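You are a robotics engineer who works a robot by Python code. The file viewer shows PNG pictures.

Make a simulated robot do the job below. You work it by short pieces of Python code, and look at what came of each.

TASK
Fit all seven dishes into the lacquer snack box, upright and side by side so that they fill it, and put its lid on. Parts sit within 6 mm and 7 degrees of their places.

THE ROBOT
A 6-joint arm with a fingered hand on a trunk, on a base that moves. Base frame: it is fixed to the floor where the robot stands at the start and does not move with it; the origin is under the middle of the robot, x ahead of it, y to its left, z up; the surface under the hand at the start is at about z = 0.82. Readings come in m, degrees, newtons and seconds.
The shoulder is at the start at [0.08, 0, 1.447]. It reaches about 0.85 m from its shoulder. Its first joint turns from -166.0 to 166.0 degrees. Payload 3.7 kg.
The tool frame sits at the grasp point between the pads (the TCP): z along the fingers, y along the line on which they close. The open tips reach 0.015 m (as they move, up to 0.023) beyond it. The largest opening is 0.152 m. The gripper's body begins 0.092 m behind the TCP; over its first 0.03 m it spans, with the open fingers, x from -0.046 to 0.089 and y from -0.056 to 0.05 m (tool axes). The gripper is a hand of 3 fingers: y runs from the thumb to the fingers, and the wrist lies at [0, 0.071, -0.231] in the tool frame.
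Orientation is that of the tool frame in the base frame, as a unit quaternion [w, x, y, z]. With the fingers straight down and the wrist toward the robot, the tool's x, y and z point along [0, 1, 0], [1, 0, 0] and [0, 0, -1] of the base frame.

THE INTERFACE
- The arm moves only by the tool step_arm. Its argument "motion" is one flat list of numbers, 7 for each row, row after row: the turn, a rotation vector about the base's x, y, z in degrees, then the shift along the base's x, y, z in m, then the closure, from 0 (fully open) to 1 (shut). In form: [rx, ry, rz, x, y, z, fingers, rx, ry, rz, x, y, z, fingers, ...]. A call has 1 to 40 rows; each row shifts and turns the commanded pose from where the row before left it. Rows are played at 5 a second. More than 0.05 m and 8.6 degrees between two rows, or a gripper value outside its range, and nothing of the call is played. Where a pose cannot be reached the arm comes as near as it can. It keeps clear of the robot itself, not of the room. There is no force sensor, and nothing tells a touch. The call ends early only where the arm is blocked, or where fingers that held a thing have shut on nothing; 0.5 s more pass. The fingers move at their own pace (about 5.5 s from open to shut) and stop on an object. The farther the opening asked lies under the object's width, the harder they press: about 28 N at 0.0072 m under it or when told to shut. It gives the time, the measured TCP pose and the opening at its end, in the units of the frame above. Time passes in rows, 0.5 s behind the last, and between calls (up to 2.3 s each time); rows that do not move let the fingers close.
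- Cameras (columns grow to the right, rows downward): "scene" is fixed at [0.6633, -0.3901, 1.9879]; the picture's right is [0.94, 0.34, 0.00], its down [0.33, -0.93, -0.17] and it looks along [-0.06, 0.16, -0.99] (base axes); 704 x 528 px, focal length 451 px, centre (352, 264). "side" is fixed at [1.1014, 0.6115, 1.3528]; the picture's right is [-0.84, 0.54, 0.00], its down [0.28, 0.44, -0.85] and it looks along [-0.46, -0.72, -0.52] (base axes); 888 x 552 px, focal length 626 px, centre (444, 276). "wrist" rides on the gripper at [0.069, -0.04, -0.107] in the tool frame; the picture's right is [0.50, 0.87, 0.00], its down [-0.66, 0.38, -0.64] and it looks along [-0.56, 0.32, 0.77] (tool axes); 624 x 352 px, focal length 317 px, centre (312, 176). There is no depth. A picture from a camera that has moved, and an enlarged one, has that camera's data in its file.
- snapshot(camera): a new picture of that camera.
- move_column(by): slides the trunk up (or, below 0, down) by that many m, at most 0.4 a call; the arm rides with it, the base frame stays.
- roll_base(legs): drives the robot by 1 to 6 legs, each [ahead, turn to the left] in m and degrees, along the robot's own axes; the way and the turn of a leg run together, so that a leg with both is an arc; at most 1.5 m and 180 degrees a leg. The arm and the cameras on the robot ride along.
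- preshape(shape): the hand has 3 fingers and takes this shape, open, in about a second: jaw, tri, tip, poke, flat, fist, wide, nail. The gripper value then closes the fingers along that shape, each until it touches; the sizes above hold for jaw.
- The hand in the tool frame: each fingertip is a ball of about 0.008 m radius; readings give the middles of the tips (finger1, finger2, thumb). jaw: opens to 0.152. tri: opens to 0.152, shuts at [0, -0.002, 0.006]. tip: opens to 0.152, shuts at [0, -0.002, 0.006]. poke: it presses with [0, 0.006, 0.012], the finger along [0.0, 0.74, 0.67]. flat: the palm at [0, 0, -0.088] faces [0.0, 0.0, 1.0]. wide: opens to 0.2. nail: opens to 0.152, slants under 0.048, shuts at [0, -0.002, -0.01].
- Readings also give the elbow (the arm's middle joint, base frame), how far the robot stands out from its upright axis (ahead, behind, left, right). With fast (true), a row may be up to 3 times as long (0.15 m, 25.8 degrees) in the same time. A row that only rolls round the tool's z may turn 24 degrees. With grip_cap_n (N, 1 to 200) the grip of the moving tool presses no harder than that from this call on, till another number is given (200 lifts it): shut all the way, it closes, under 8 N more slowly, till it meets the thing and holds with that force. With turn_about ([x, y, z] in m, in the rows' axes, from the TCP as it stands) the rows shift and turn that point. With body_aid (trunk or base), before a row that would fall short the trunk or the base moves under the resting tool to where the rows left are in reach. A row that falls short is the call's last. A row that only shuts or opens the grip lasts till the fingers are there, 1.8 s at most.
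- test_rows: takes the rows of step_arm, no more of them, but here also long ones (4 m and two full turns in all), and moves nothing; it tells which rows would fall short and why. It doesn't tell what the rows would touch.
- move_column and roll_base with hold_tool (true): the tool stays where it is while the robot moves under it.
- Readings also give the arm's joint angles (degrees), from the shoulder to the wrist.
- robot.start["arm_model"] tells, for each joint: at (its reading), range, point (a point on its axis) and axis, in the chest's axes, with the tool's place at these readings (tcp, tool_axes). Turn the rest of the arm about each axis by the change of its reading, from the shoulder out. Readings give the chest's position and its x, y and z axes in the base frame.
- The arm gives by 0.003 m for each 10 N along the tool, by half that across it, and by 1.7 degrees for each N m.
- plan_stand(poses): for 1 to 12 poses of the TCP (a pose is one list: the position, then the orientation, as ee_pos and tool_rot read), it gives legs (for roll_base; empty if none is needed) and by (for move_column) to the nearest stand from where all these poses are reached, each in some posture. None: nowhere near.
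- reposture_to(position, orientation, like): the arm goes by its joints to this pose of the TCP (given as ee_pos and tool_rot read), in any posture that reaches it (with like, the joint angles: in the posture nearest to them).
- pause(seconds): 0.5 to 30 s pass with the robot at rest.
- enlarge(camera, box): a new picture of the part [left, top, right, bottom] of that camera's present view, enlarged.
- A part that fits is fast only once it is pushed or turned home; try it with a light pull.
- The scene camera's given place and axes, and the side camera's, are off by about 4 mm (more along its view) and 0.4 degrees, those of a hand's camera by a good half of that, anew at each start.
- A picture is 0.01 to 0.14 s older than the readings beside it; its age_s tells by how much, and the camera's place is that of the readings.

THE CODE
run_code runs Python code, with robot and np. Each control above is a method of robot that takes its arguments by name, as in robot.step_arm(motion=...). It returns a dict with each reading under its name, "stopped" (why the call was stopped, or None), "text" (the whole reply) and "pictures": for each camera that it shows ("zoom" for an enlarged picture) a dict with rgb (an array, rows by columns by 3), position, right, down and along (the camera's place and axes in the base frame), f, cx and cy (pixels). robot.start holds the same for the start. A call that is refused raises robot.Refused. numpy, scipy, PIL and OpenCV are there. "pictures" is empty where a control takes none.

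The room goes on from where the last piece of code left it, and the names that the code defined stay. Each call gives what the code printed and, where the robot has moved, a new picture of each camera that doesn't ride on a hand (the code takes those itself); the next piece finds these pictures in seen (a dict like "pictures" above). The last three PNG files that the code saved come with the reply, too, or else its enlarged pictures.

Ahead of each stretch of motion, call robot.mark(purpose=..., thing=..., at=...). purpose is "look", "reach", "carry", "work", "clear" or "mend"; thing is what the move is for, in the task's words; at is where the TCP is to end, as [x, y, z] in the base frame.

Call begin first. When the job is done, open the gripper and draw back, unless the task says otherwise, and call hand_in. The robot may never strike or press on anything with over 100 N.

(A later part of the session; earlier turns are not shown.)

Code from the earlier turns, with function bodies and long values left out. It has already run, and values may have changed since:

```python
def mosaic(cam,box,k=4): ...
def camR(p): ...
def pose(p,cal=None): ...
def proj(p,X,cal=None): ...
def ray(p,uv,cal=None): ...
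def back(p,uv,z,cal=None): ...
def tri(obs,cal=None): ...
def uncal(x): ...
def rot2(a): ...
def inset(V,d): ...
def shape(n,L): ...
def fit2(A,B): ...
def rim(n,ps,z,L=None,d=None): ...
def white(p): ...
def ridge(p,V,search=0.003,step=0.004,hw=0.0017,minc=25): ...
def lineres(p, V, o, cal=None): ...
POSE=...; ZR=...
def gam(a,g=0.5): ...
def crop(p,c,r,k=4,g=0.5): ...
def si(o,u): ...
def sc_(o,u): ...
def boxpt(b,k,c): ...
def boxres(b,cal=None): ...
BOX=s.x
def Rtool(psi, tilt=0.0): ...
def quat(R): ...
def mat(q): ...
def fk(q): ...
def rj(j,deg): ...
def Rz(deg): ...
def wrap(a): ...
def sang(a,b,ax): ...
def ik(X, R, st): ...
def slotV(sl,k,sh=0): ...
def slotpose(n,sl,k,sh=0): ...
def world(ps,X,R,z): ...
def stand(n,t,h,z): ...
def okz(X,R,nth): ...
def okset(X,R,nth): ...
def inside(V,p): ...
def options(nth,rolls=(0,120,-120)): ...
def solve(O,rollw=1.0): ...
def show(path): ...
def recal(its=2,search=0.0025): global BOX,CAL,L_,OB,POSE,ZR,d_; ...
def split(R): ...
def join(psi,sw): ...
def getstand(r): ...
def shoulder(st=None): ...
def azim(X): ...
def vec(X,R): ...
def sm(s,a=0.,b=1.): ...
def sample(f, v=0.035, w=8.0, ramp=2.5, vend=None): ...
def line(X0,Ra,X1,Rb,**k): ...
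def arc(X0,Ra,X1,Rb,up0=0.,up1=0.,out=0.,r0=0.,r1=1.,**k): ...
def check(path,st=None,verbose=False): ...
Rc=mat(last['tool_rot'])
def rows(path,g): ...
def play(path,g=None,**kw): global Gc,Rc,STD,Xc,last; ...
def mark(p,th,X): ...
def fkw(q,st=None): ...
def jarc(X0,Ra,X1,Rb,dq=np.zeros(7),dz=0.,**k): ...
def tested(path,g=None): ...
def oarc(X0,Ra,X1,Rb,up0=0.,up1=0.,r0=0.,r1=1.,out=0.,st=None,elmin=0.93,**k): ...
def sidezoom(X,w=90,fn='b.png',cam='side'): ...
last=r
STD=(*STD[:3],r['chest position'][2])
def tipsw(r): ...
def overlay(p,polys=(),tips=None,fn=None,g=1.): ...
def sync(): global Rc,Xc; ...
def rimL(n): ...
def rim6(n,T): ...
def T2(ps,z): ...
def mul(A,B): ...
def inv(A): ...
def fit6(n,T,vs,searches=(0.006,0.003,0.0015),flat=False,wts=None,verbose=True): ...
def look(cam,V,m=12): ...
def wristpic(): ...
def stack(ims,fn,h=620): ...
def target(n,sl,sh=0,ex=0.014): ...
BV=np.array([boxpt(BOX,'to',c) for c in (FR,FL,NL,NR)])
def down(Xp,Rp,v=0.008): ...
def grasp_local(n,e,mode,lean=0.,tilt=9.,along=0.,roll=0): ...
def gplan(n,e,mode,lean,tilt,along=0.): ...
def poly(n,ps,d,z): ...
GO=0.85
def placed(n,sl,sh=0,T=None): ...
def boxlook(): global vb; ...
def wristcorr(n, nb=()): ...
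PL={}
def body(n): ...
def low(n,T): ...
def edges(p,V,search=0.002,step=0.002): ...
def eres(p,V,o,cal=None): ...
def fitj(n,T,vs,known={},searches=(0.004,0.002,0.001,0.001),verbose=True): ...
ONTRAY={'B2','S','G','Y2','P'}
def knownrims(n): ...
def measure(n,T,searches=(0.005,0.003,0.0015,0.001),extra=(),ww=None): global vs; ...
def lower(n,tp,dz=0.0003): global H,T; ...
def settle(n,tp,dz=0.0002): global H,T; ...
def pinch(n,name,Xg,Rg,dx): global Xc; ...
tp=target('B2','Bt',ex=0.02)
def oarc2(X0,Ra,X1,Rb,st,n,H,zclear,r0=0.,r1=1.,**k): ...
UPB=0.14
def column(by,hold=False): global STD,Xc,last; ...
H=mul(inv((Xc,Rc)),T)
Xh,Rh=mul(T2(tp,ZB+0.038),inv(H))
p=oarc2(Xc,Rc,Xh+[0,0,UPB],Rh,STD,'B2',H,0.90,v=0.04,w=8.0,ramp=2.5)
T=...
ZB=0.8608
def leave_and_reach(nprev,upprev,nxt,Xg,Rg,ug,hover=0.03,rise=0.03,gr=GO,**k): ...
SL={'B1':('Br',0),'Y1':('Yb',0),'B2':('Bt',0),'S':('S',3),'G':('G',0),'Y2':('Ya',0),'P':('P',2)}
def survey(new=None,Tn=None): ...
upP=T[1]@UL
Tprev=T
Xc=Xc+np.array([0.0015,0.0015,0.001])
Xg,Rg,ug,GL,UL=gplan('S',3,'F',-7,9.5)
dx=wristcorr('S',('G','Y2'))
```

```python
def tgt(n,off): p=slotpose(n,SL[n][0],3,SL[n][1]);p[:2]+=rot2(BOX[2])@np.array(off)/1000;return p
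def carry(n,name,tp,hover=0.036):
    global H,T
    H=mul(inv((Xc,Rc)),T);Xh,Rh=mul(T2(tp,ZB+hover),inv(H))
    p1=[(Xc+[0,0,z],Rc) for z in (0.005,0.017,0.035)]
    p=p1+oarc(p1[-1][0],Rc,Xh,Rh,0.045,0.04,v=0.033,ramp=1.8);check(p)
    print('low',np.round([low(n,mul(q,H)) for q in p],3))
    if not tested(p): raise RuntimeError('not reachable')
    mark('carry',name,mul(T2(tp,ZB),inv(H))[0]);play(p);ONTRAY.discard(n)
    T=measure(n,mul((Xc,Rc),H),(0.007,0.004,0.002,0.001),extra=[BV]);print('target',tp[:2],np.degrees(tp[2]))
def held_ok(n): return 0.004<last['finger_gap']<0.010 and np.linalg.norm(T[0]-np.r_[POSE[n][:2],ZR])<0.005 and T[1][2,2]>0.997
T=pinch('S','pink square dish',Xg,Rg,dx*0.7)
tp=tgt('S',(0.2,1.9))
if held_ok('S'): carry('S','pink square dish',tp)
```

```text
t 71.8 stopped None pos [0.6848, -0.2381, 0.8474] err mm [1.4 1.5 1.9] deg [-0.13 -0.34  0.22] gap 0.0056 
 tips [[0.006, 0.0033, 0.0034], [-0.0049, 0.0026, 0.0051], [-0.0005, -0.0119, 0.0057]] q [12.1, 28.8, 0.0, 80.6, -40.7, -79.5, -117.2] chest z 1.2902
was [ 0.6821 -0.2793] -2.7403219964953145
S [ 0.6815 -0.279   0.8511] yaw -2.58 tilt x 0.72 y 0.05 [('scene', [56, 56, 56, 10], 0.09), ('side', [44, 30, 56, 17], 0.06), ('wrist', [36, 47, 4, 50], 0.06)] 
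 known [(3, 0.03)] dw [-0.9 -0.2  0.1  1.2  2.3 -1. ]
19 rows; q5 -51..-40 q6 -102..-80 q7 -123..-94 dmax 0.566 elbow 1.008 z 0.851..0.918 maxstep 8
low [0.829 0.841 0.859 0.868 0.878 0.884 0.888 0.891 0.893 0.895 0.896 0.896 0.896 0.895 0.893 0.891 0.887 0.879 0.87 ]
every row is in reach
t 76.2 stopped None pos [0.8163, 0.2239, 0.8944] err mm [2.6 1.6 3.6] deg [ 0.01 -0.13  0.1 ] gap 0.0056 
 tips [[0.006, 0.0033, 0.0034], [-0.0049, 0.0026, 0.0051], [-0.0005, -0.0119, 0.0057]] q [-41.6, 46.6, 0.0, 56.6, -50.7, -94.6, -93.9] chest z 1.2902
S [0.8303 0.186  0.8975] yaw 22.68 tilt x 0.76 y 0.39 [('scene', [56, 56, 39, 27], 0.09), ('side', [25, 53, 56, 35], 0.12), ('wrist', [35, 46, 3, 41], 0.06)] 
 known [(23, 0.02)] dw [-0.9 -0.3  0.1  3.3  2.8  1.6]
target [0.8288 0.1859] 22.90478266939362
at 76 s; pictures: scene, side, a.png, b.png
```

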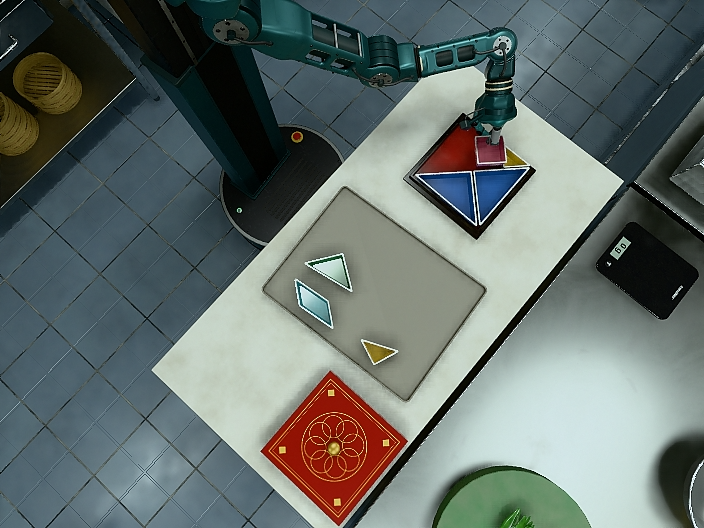

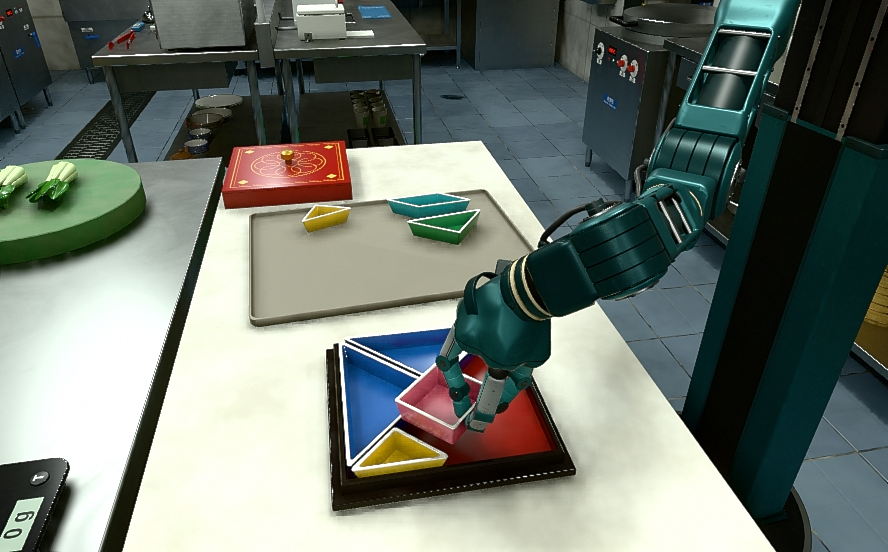

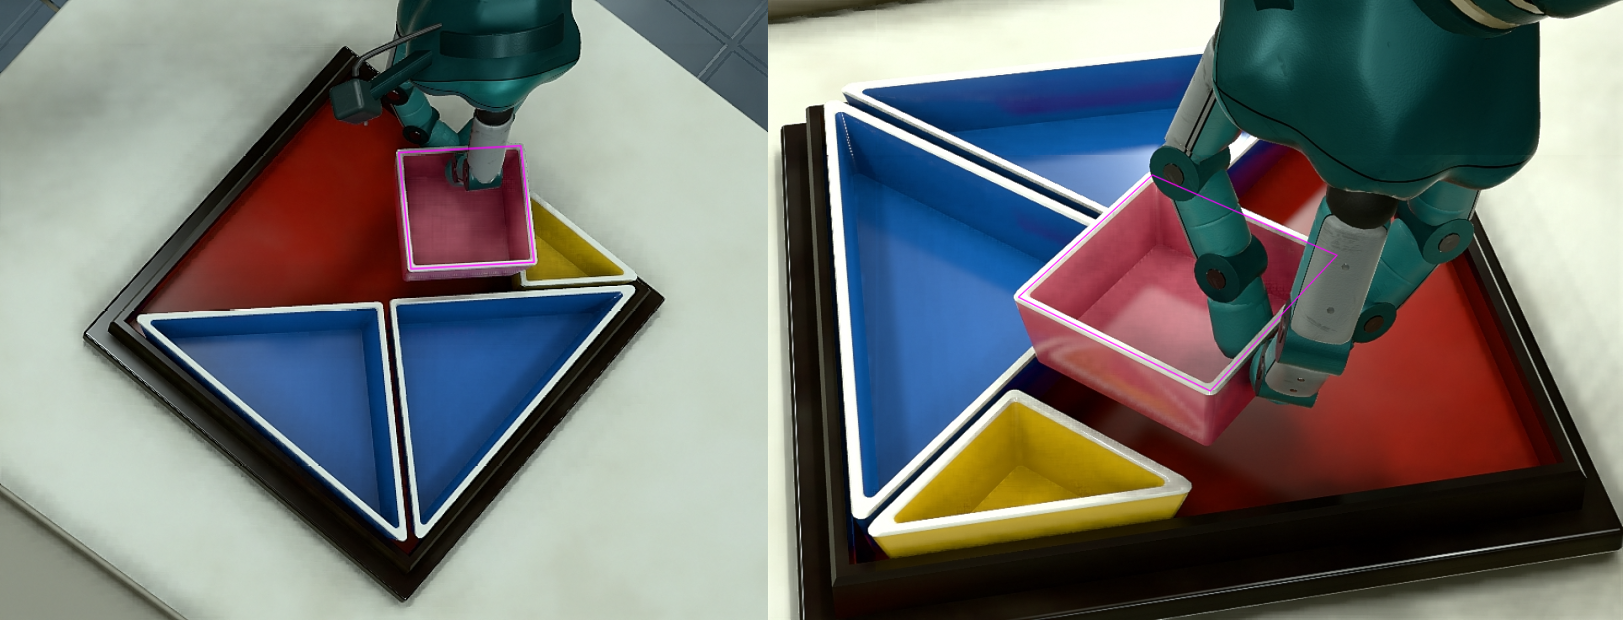

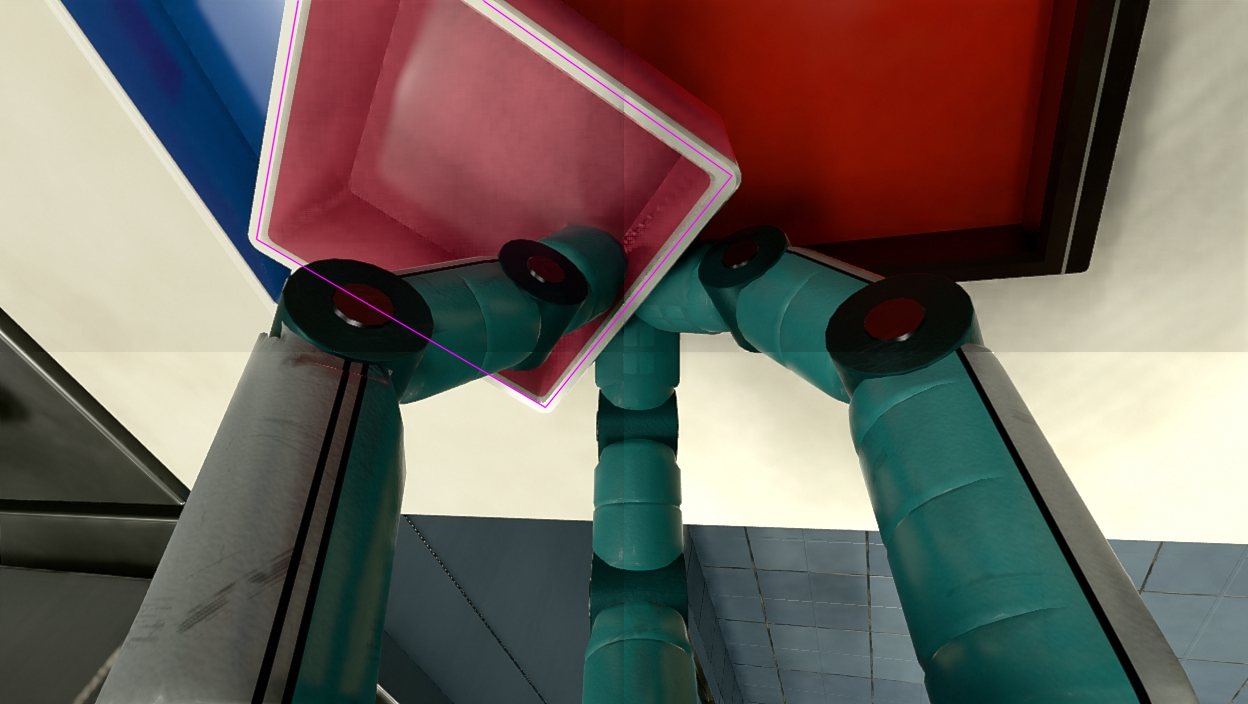

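```python
lower('S',tp,dz=0.0)
for al in (0.014,-0.014):
    for lean in (0,8,12):
        g=gplan('G',1,'T',lean,9.5,al);Xp,Rp=mul(T2(target('G','G'),ZB),g[3])
        print(al,lean,rot2(-BOX[2])@(Xp[:2]-BOX[:2]),[(np.round(q[4:]).tolist(),round(d,3),round(el[2],3)) for q,d,el in (ik(g[0],g[1],STD),ik(Xp,Rp,STD),ik(Xp+[0,0,.04],Rp,STD))])
```

```text
7 rows; q5 -51..-51 q6 -94..-90 q7 -94..-88 dmax 0.578 elbow 1.076 z 0.853..0.889 maxstep 2
t 78.6 stopped None pos [0.8155, 0.2238, 0.8563] err mm [3.5 1.8 2.9] deg [ 0.02 -0.12 -0.04] gap 0.0056 
 tips [[0.006, 0.0033, 0.0034], [-0.0049, 0.0026, 0.0051], [-0.0005, -0.0119, 0.0057]] q [-41.9, 46.0, 0.0, 49.4, -51.4, -89.9, -87.8] chest z 1.2902
S [0.829  0.1858 0.8609] yaw 22.86 tilt x -0.19 y 0.04 [('scene', [56, 56, 53, 19], 0.16), ('side', [29, 56, 54, 43], 0.15), ('wrist', [36, 46, 10, 48], 0.08)] 
 known [(32, 0.12), (73, 0.05)] dw [-1.   1.1  1.1  3.1  4.4  1.6]
off target (box axes, mm) [ 0.2 -0.1] yaw -0.05 rim over seat [ 0.1  0.3  0.1 -0.1]
0.014 0 [-0.0514  0.0712] [([-25.0, -97.0, -131.0], np.float64(0.481), np.float64(1.002)), ([-31.0, -96.0, -100.0], np.float64(0.571), np.float64(1.083)), ([-31.0, -103.0, -104.0], np.float64(0.559), np.float64(1.089))]
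0.014 8 [-0.0519  0.0707] [([-20.0, -94.0, -129.0], np.float64(0.458), np.float64(0.988)), ([-30.0, -96.0, -98.0], np.float64(0.542), np.float64(1.05)), ([-30.0, -102.0, -102.0], np.float64(0.529), np.float64(1.057))]
0.014 12 [-0.0522  0.0705] [([-18.0, -92.0, -128.0], np.float64(0.448), np.float64(0.982)), ([-30.0, -95.0, -97.0], np.float64(0.528), np.float64(1.036)), ([-30.0, -101.0, -101.0], np.float64(0.514), np.float64(1.044))]
-0.014 0 [-0.0712  0.0514] [([-24.0, -99.0, -134.0], np.float64(0.461), np.float64(0.99)), ([-31.0, -102.0, -103.0], np.float64(0.545), np.float64(1.054)), ([-32.0, -108.0, -107.0], np.float64(0.532), np.float64(1.062))]
-0.014 8 [-0.0717  0.0509] [([-19.0, -95.0, -132.0], np.float64(0.438), np.float64(0.979)), ([-30.0, -100.0, -101.0], np.float64(0.516), np.float64(1.028)), ([-31.0, -106.0, -105.0], np.float64(0.502), np.float64(1.037))]
-0.014 12 [-0.072   0.0507] [([-17.0, -93.0, -130.0], np.float64(0.429), np.float64(0.974)), ([-30.0, -99.0, -99.0], np.float64(0.502), np.float64(1.017)), ([-30.0, -105.0, -103.0], np.float64(0.488), np.float64(1.026))]
at 79 s; pictures: scene, side, a.png, b.png
```

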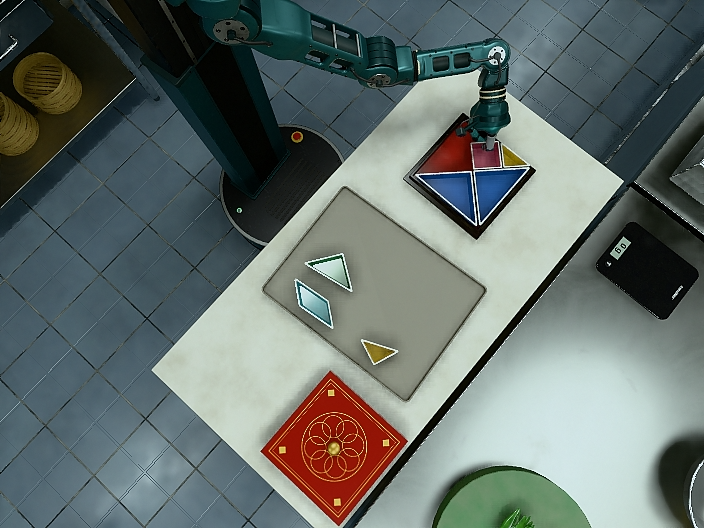

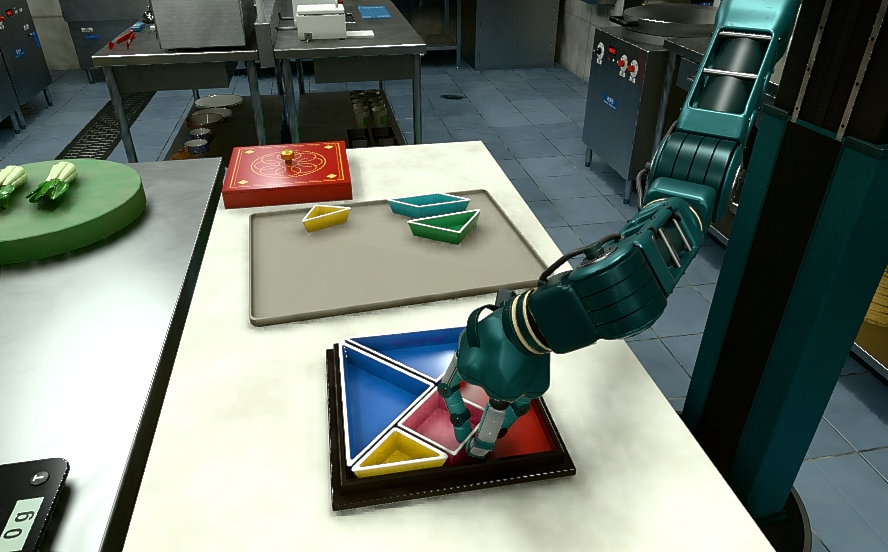

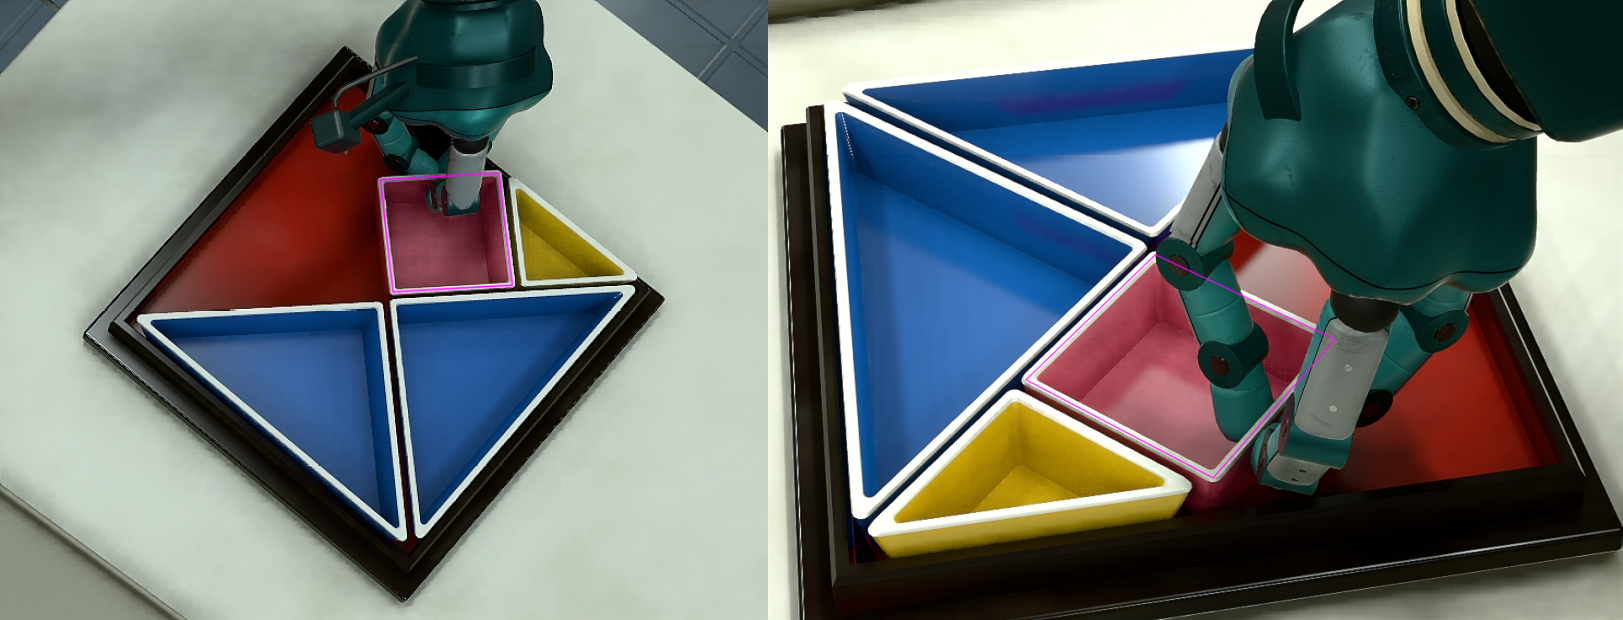

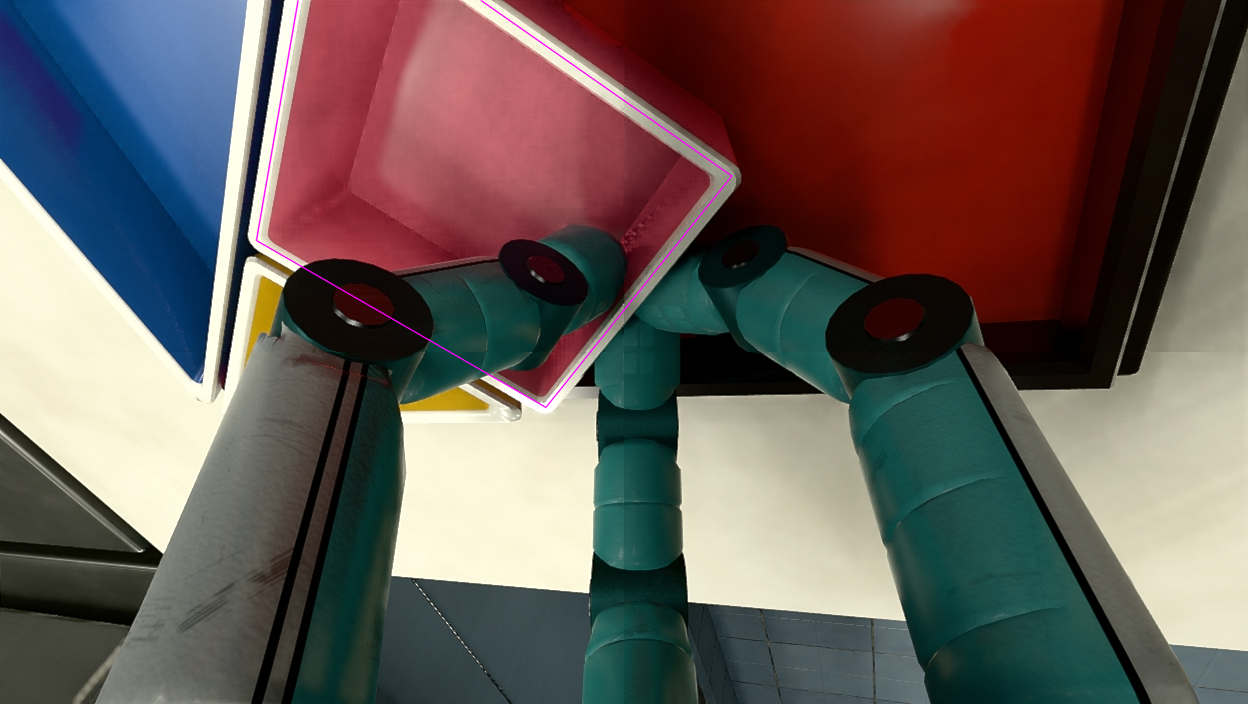

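```python
upP=T[1]@UL;Tprev=T
Xg,Rg,ug,GL,UL=gplan('G',1,'T',3,9.5,-0.012)
leave_and_reach('pink square dish',upP,'green triangular dish',Xg,Rg,ug,gr=0.895)
survey('S',Tprev);dx=wristcorr('G',('P','Y2'))
```

```text
20 rows; q5 -52..-23 q6 -110..-90 q7 -136..-88 dmax 0.576 elbow 0.980 z 0.858..0.906 maxstep 11
every row is in reach
t 80.7 stopped None pos [0.8136, 0.2282, 0.8841] err mm [3.2 2.2 1. ] deg [-0.07 -0.26 -0.04] gap 0.0149 
 tips [[0.0128, 0.0078, 0.0062], [-0.0142, 0.0078, 0.0059], [-0.0006, -0.0159, 0.0058]] q [-42.4, 46.5, 0.0, 54.6, -51.6, -93.8, -92.0] chest z 1.2902
t 84.6 stopped None pos [0.5347, -0.2551, 0.8784] err mm [1.4 0.9 1.7] deg [0.15 0.12 0.28] gap 0.0221 
 tips [[0.0173, 0.0099, 0.0054], [-0.0173, 0.0094, 0.0059], [-0.0011, -0.0203, 0.0065]] q [32.7, 24.8, 0.0, 100.7, -22.7, -102.9, -136.0] chest z 1.2902
B1 off nominal (box axes, mm) [-1.1 -2. ] yaw -0.40 rim z [0.8605 0.8605 0.861 ]
Y1 off nominal (box axes, mm) [1.4 3.3] yaw -0.02 rim z [0.8612 0.8608 0.8609]
B2 off nominal (box axes, mm) [0.4 0.6] yaw 0.02 rim z [0.8611 0.861  0.8609]
S off nominal (box axes, mm) [0.7 1.3] yaw -0.05 rim z [0.8608 0.8609 0.8612 0.8612]
seen offset mm [-0.8 -0.7 -1.5] {'G': 100, 'P': 86, 'Y2': 41}
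at 85 s; pictures: scene, side, a.png, b.png
```

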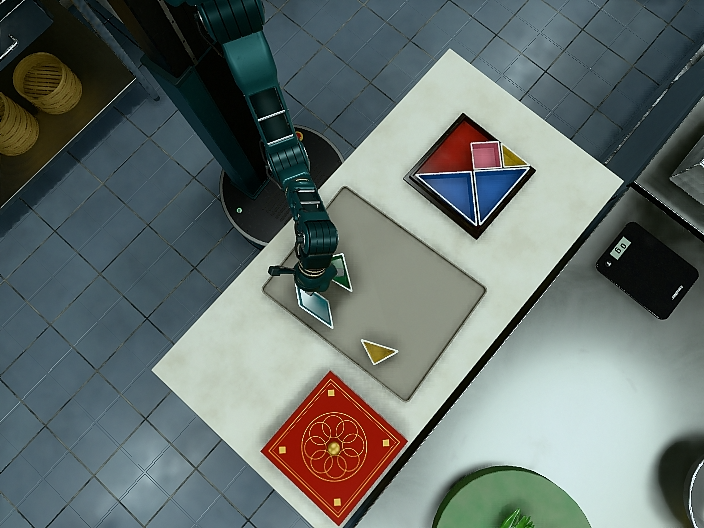

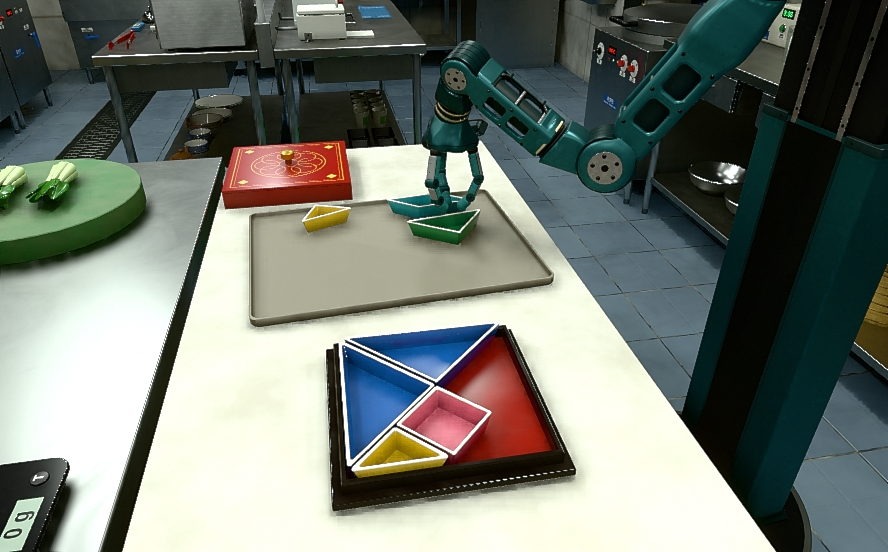

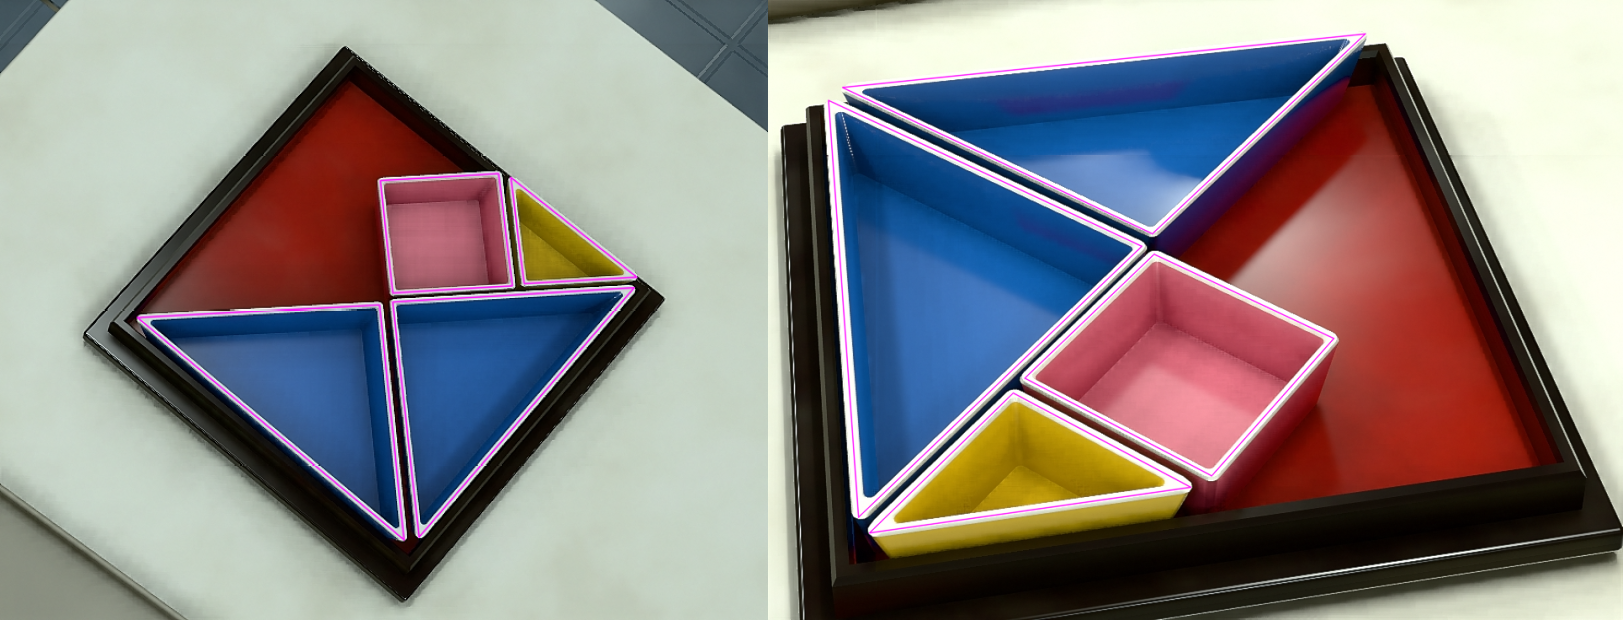

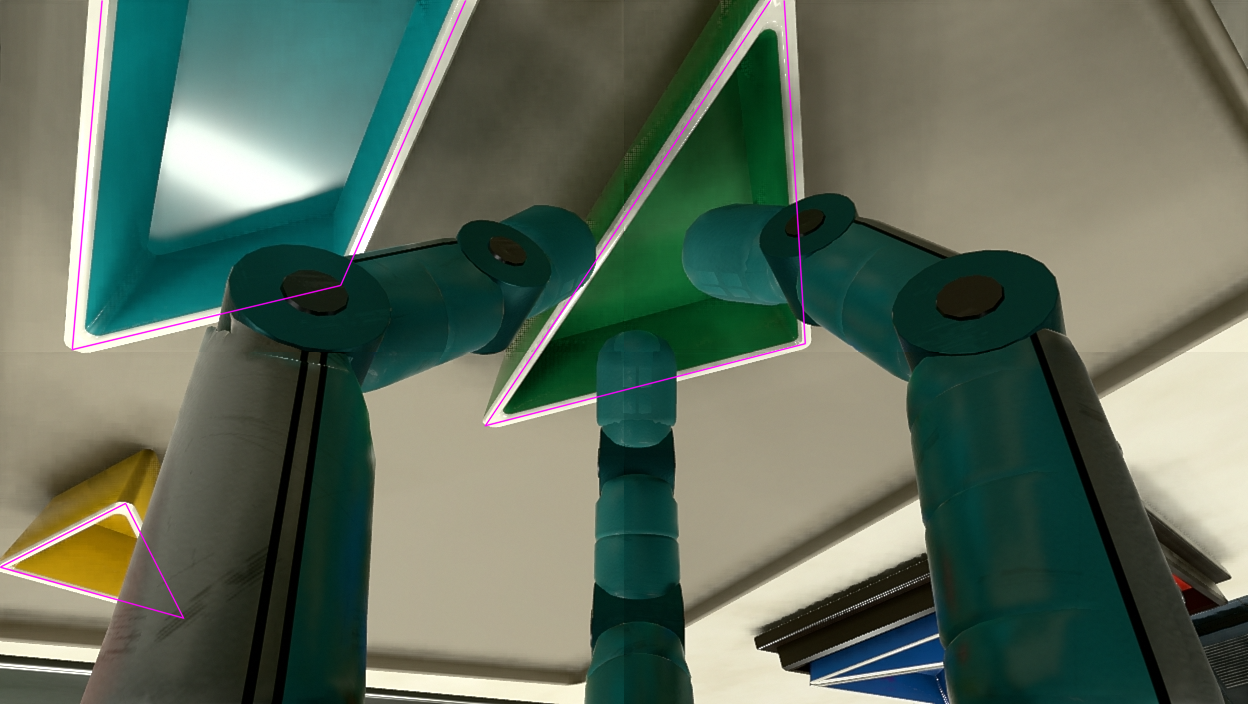

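```python
def pinch(n,name,Xg,Rg,dx,gs=(GO,)*5):
    global Xc
    Xc=Xc-dx
    mark('reach',name,Xg)
    a=Xc.copy();base=Xg-a-dx
    p=[(a+dx*min(1,2.5*s)+base*s,Rg) for s in (0.15,0.45,0.75,0.93,1.0)]
    play(p+[p[-1]]*2,list(gs)+[1,1])
    print('was',POSE[n][:2],np.degrees(POSE[n][2]))
    return measure(n,T2(POSE[n],ZR),(0.005,0.003,0.0015,0.001))
T=pinch('G','green triangular dish',Xg,Rg,dx,(0.85,0.85,0.875,0.875,0.9))
tp=tgt('G',(-1.3,1.3))
if held_ok('G'): carry('G','green triangular dish',tp,hover=0.04)
```

```text
t 87.3 stopped None pos [0.5346, -0.2509, 0.8455] err mm [ 0.5  1.  -1.5] deg [ 0.02 -0.09  0.14] gap 0.0066 
 tips [[0.005, 0.0033, 0.0049], [-0.0063, 0.0033, 0.0032], [-0.0001, -0.0121, 0.0066]] q [32.3, 22.0, 0.0, 97.5, -22.5, -97.4, -133.3] chest z 1.2902
was [ 0.5498 -0.2365] -11.652875673841743
G [ 0.5497 -0.238   0.8508] yaw -11.24 tilt x -0.26 y 0.12 [('scene', [12, 51, 84], 0.13), ('side', [83, 73, 83], 0.1), ('wrist', [26, 123, 57], 0.05)] 
 known [(47, 0.1), (49, 0.13)] dw [ 1.9 -1.   1.   3.1 -1.3 -0.9]
20 rows; q5 -33..-23 q6 -111..-99 q7 -136..-106 dmax 0.522 elbow 0.980 z 0.852..0.922 maxstep 9
low [0.829 0.841 0.859 0.868 0.877 0.882 0.885 0.887 0.888 0.889 0.889 0.889 0.889 0.889 0.889 0.889 0.888 0.887 0.882 0.874]
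every row is in reach
t 91.8 stopped None pos [0.7613, 0.2129, 0.8965] err mm [ 0.2  2.7 -0.4] deg [-0.48  0.18  0.24] gap 0.0066 
 tips [[0.005, 0.0033, 0.0049], [-0.0063, 0.0033, 0.0032], [-0.0001, -0.0121, 0.0066]] q [-33.9, 40.5, 0.0, 75.4, -31.8, -107.6, -105.9] chest z 1.2902
G [0.7657 0.2316 0.9008] yaw 22.78 tilt x -1.23 y 0.26 [('scene', [10, 26, 3], 0.09), ('side', [27, 82, 84], 0.03), ('wrist', [13, 113, 29], 0.04)] 
 known [(10, 0.37), (30, 0.05), (83, 0.18), (64, 0.12)] dw [-0.2 -0.3  0.2  4.6 -0.3 -3.1]
target [0.7662 0.2305] 22.904782669393615
at 92 s; pictures: scene, side, a.png, b.png
```

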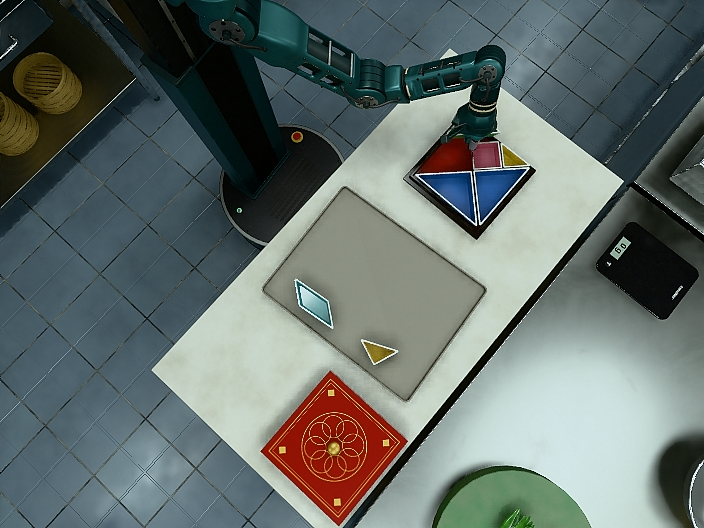

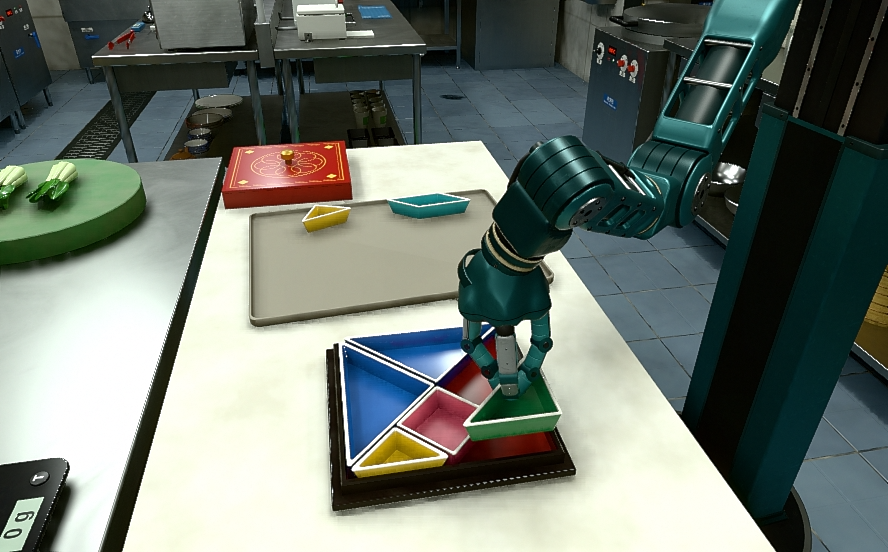

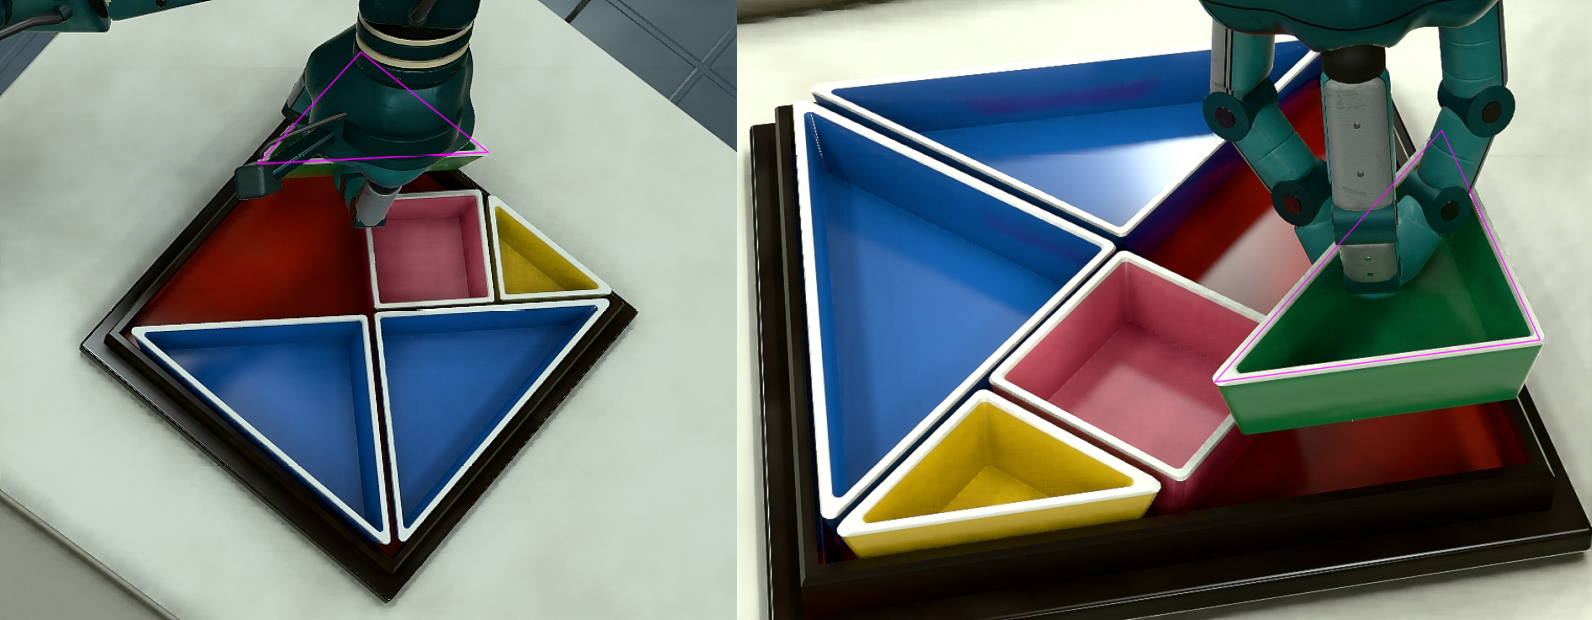

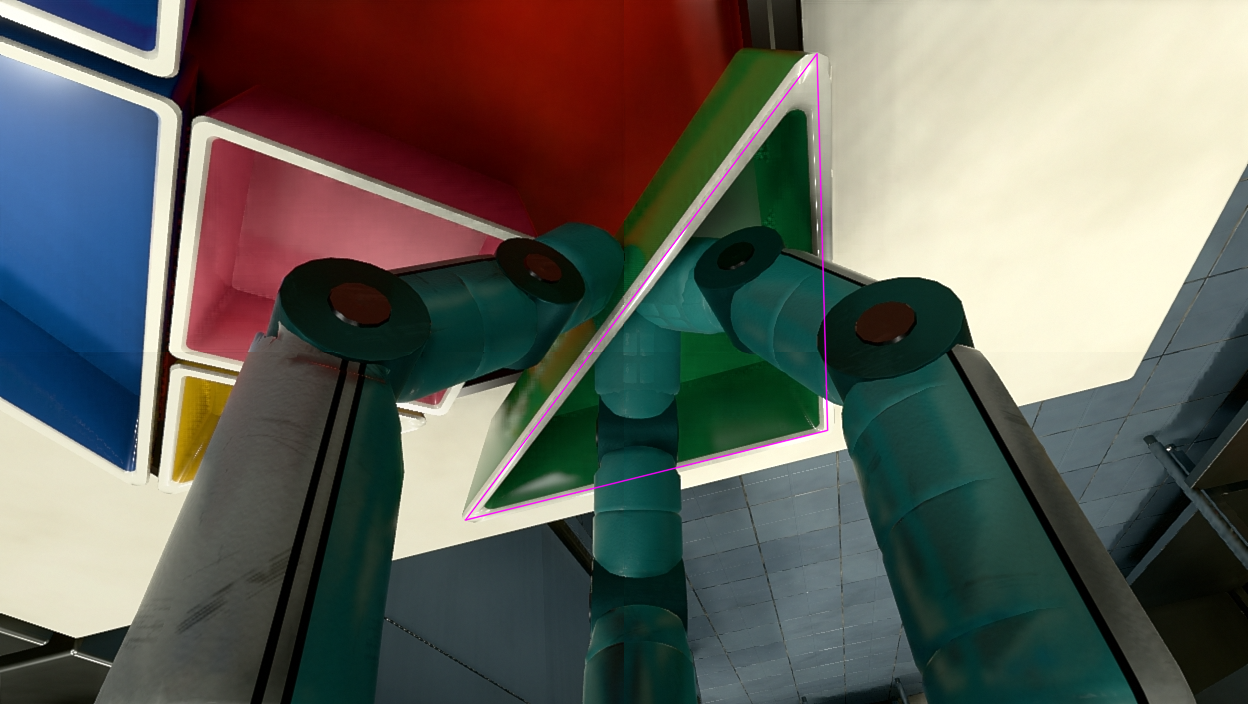

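```python
lower('G',tp,dz=0.0)
for lean in (-6,-9,-12,-15):
    g=gplan('Y2',1,'F',lean,9);Xp,Rp=mul(T2(target('Y2','Ya'),ZB),g[3])
    print(lean,[(None if q is None else np.round(q[4:]).tolist(),round(d,3),None if q is None else round(el[2],3)) for q,d,el in (ik(g[0],g[1],STD),ik(Xp,Rp,STD),ik(Xp+[0,0,.04],Rp,STD))])
```

```text
7 rows; q5 -31..-29 q6 -107..-101 q7 -106..-102 dmax 0.533 elbow 1.043 z 0.856..0.896 maxstep 1
t 93.4 stopped None pos [0.7616, 0.2108, 0.8571] err mm [-0.2  1.6  0.7] deg [ 0.01  0.08 -0.02] gap 0.0066 
 tips [[0.005, 0.0033, 0.0049], [-0.0063, 0.0033, 0.0032], [-0.0001, -0.0121, 0.0066]] q [-33.0, 38.0, 0.0, 71.4, -29.2, -101.1, -102.4] chest z 1.2902
G [0.7667 0.2304 0.8617] yaw 22.78 tilt x 0.25 y 0.07 [('scene', [12, 9, 6], 0.22), ('side', [56, 86, 84], 0.06), ('wrist', [28, 115, 30], 0.04)] 
 known [(12, 0.12), (24, 0.07), (71, 0.19), (61, 0.08)] dw [-0.2  0.5 -0.9  4.1 -1.8 -0.3]
off target (box axes, mm) [0.5 0.1] yaw -0.12 rim over seat [1.1 0.8 0.9]
-6 [([-42.0, -49.0, -111.0], np.float64(0.605), np.float64(1.136)), ([-22.0, -73.0, -146.0], np.float64(0.452), np.float64(0.98)), ([-22.0, -81.0, -149.0], np.float64(0.434), np.float64(0.988))]
-9 [([-38.0, -51.0, -115.0], np.float64(0.597), np.float64(1.109)), ([-19.0, -72.0, -146.0], np.float64(0.447), np.float64(0.978)), ([-18.0, -79.0, -149.0], np.float64(0.429), np.float64(0.985))]
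-12 [([-34.0, -51.0, -117.0], np.float64(0.59), np.float64(1.093)), ([-16.0, -70.0, -146.0], np.float64(0.443), np.float64(0.975)), ([-15.0, -78.0, -148.0], np.float64(0.424), np.float64(0.982))]
-15 [([-31.0, -50.0, -119.0], np.float64(0.584), np.float64(1.08)), ([-13.0, -69.0, -146.0], np.float64(0.44), np.float64(0.973)), ([-12.0, -76.0, -148.0], np.float64(0.42), np.float64(0.979))]
at 93 s; pictures: scene, side, a.png, b.png
```

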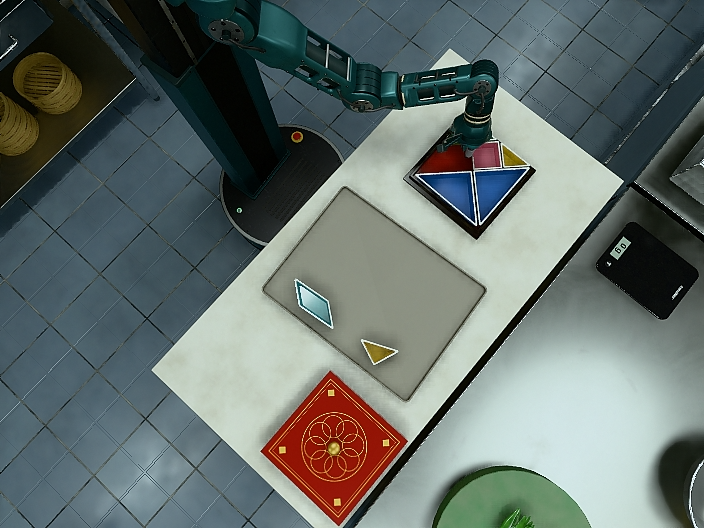

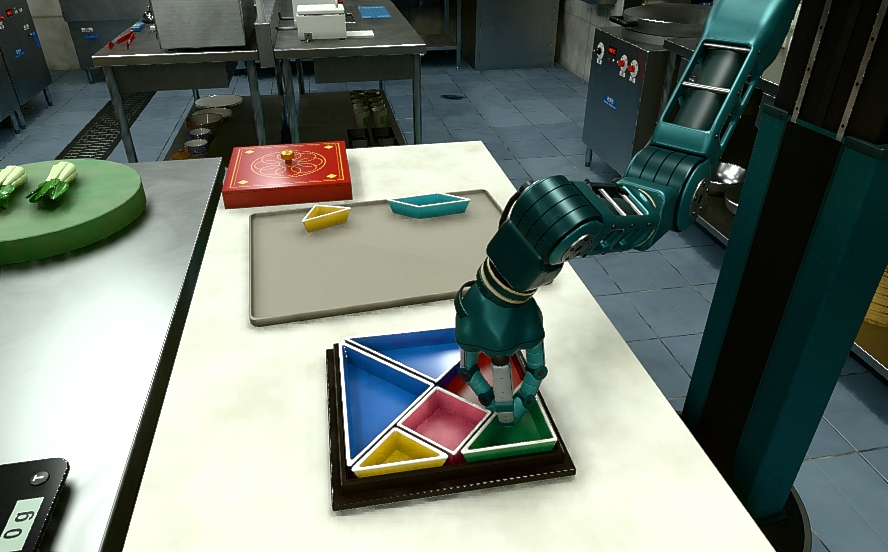

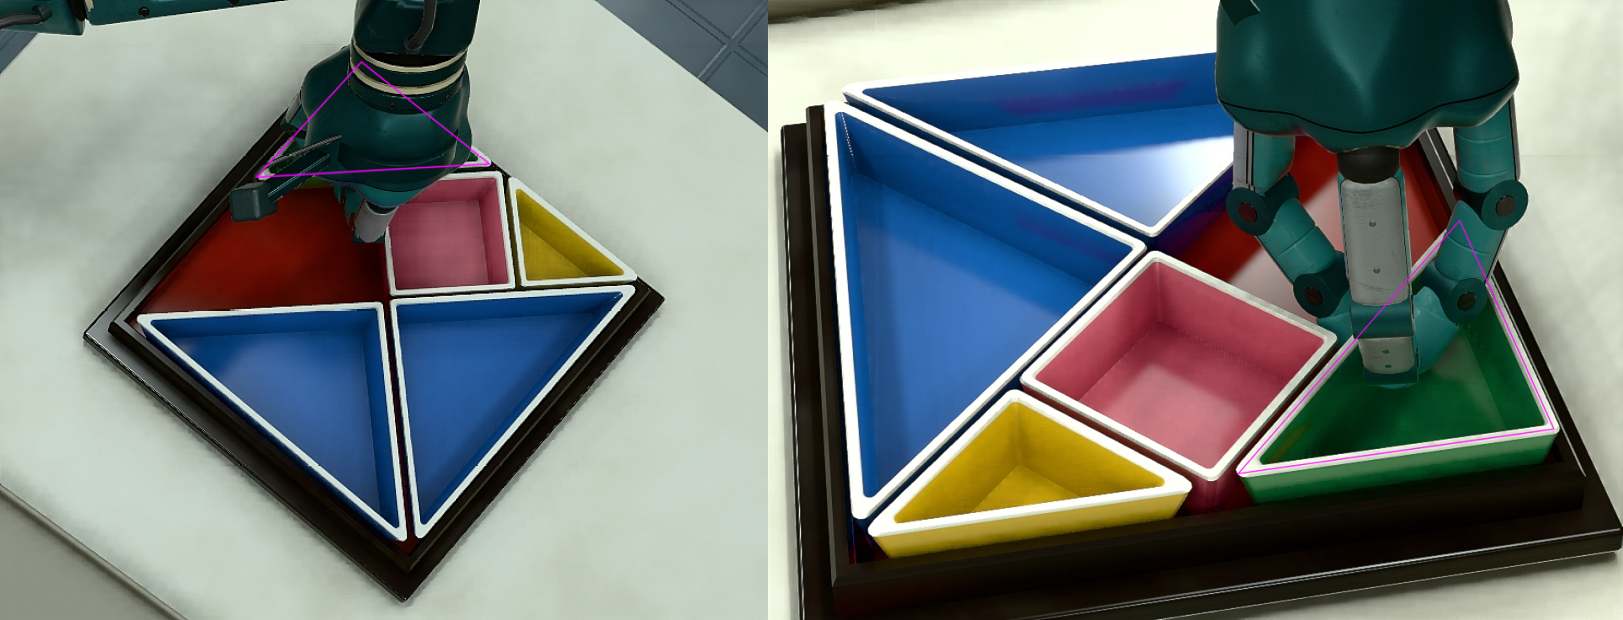

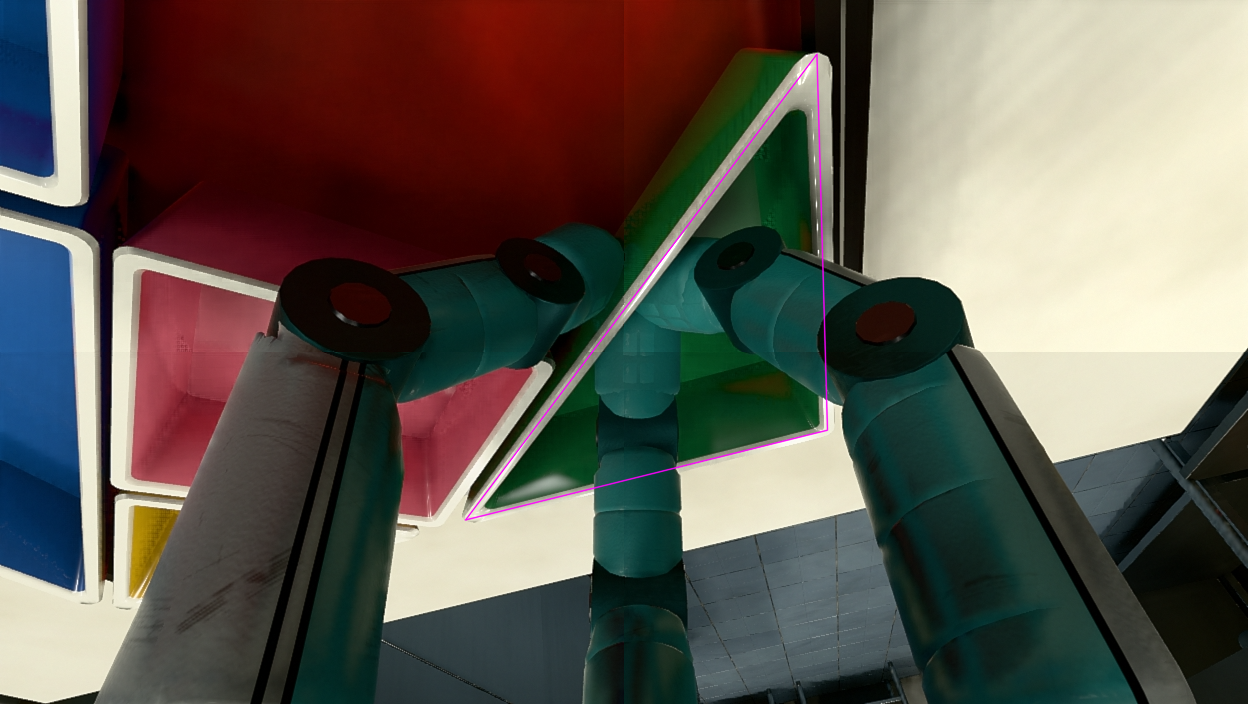

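```python
upP=T[1]@UL;Tprev=T
Xg,Rg,ug,GL,UL=gplan('Y2',1,'F',-11,9);Xg=Xg+ug*0.001
leave_and_reach('green triangular dish',upP,'second small yellow triangular dish',Xg,Rg,ug,gr=0.895)
survey('G',Tprev);dx=wristcorr('Y2',('P',))
```

```text
20 rows; q5 -34..-29 q6 -107..-58 q7 -129..-103 dmax 0.578 elbow 1.024 z 0.861..0.908 maxstep 9
every row is in reach
t 95.3 stopped None pos [0.7637, 0.2061, 0.8855] err mm [ 0.3  0.9 -0.6] deg [ 0.03 -0.03 -0.03] gap 0.0144 
 tips [[0.0123, 0.0066, 0.0062], [-0.0106, 0.0064, 0.0051], [-0.0004, -0.016, 0.0059]] q [-32.5, 39.6, 0.0, 74.6, -29.7, -105.0, -105.2] chest z 1.2902
t 99.2 stopped None pos [0.7224, -0.3666, 0.8763] err mm [-0.3  2.6  0.1] deg [-0.21 -0.22  0.03] gap 0.0237 
 tips [[0.0177, 0.0098, 0.0064], [-0.0176, 0.0104, 0.0062], [-0.0003, -0.0202, 0.0062]] q [24.1, 47.9, 0.0, 50.2, -32.0, -58.3, -122.4] chest z 1.2902
B1 off nominal (box axes, mm) [-1. -2.] yaw -0.42 rim z [0.8606 0.8603 0.861 ]
Y1 off nominal (box axes, mm) [1.4 3.3] yaw -0.02 rim z [0.8612 0.8608 0.8609]
B2 off nominal (box axes, mm) [0.4 0.6] yaw 0.03 rim z [0.8611 0.861  0.8606]
S off nominal (box axes, mm) [0.8 1.3] yaw -0.07 rim z [0.861  0.8608 0.8612 0.8613]
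G off nominal (box axes, mm) [-0.7  1.3] yaw 0.49 rim z [0.8608 0.8606 0.8607]
seen offset mm [ 1.2 -1.   1.5] {'Y2': 72, 'P': 0}
at 99 s; pictures: scene, side, a.png, b.png
```

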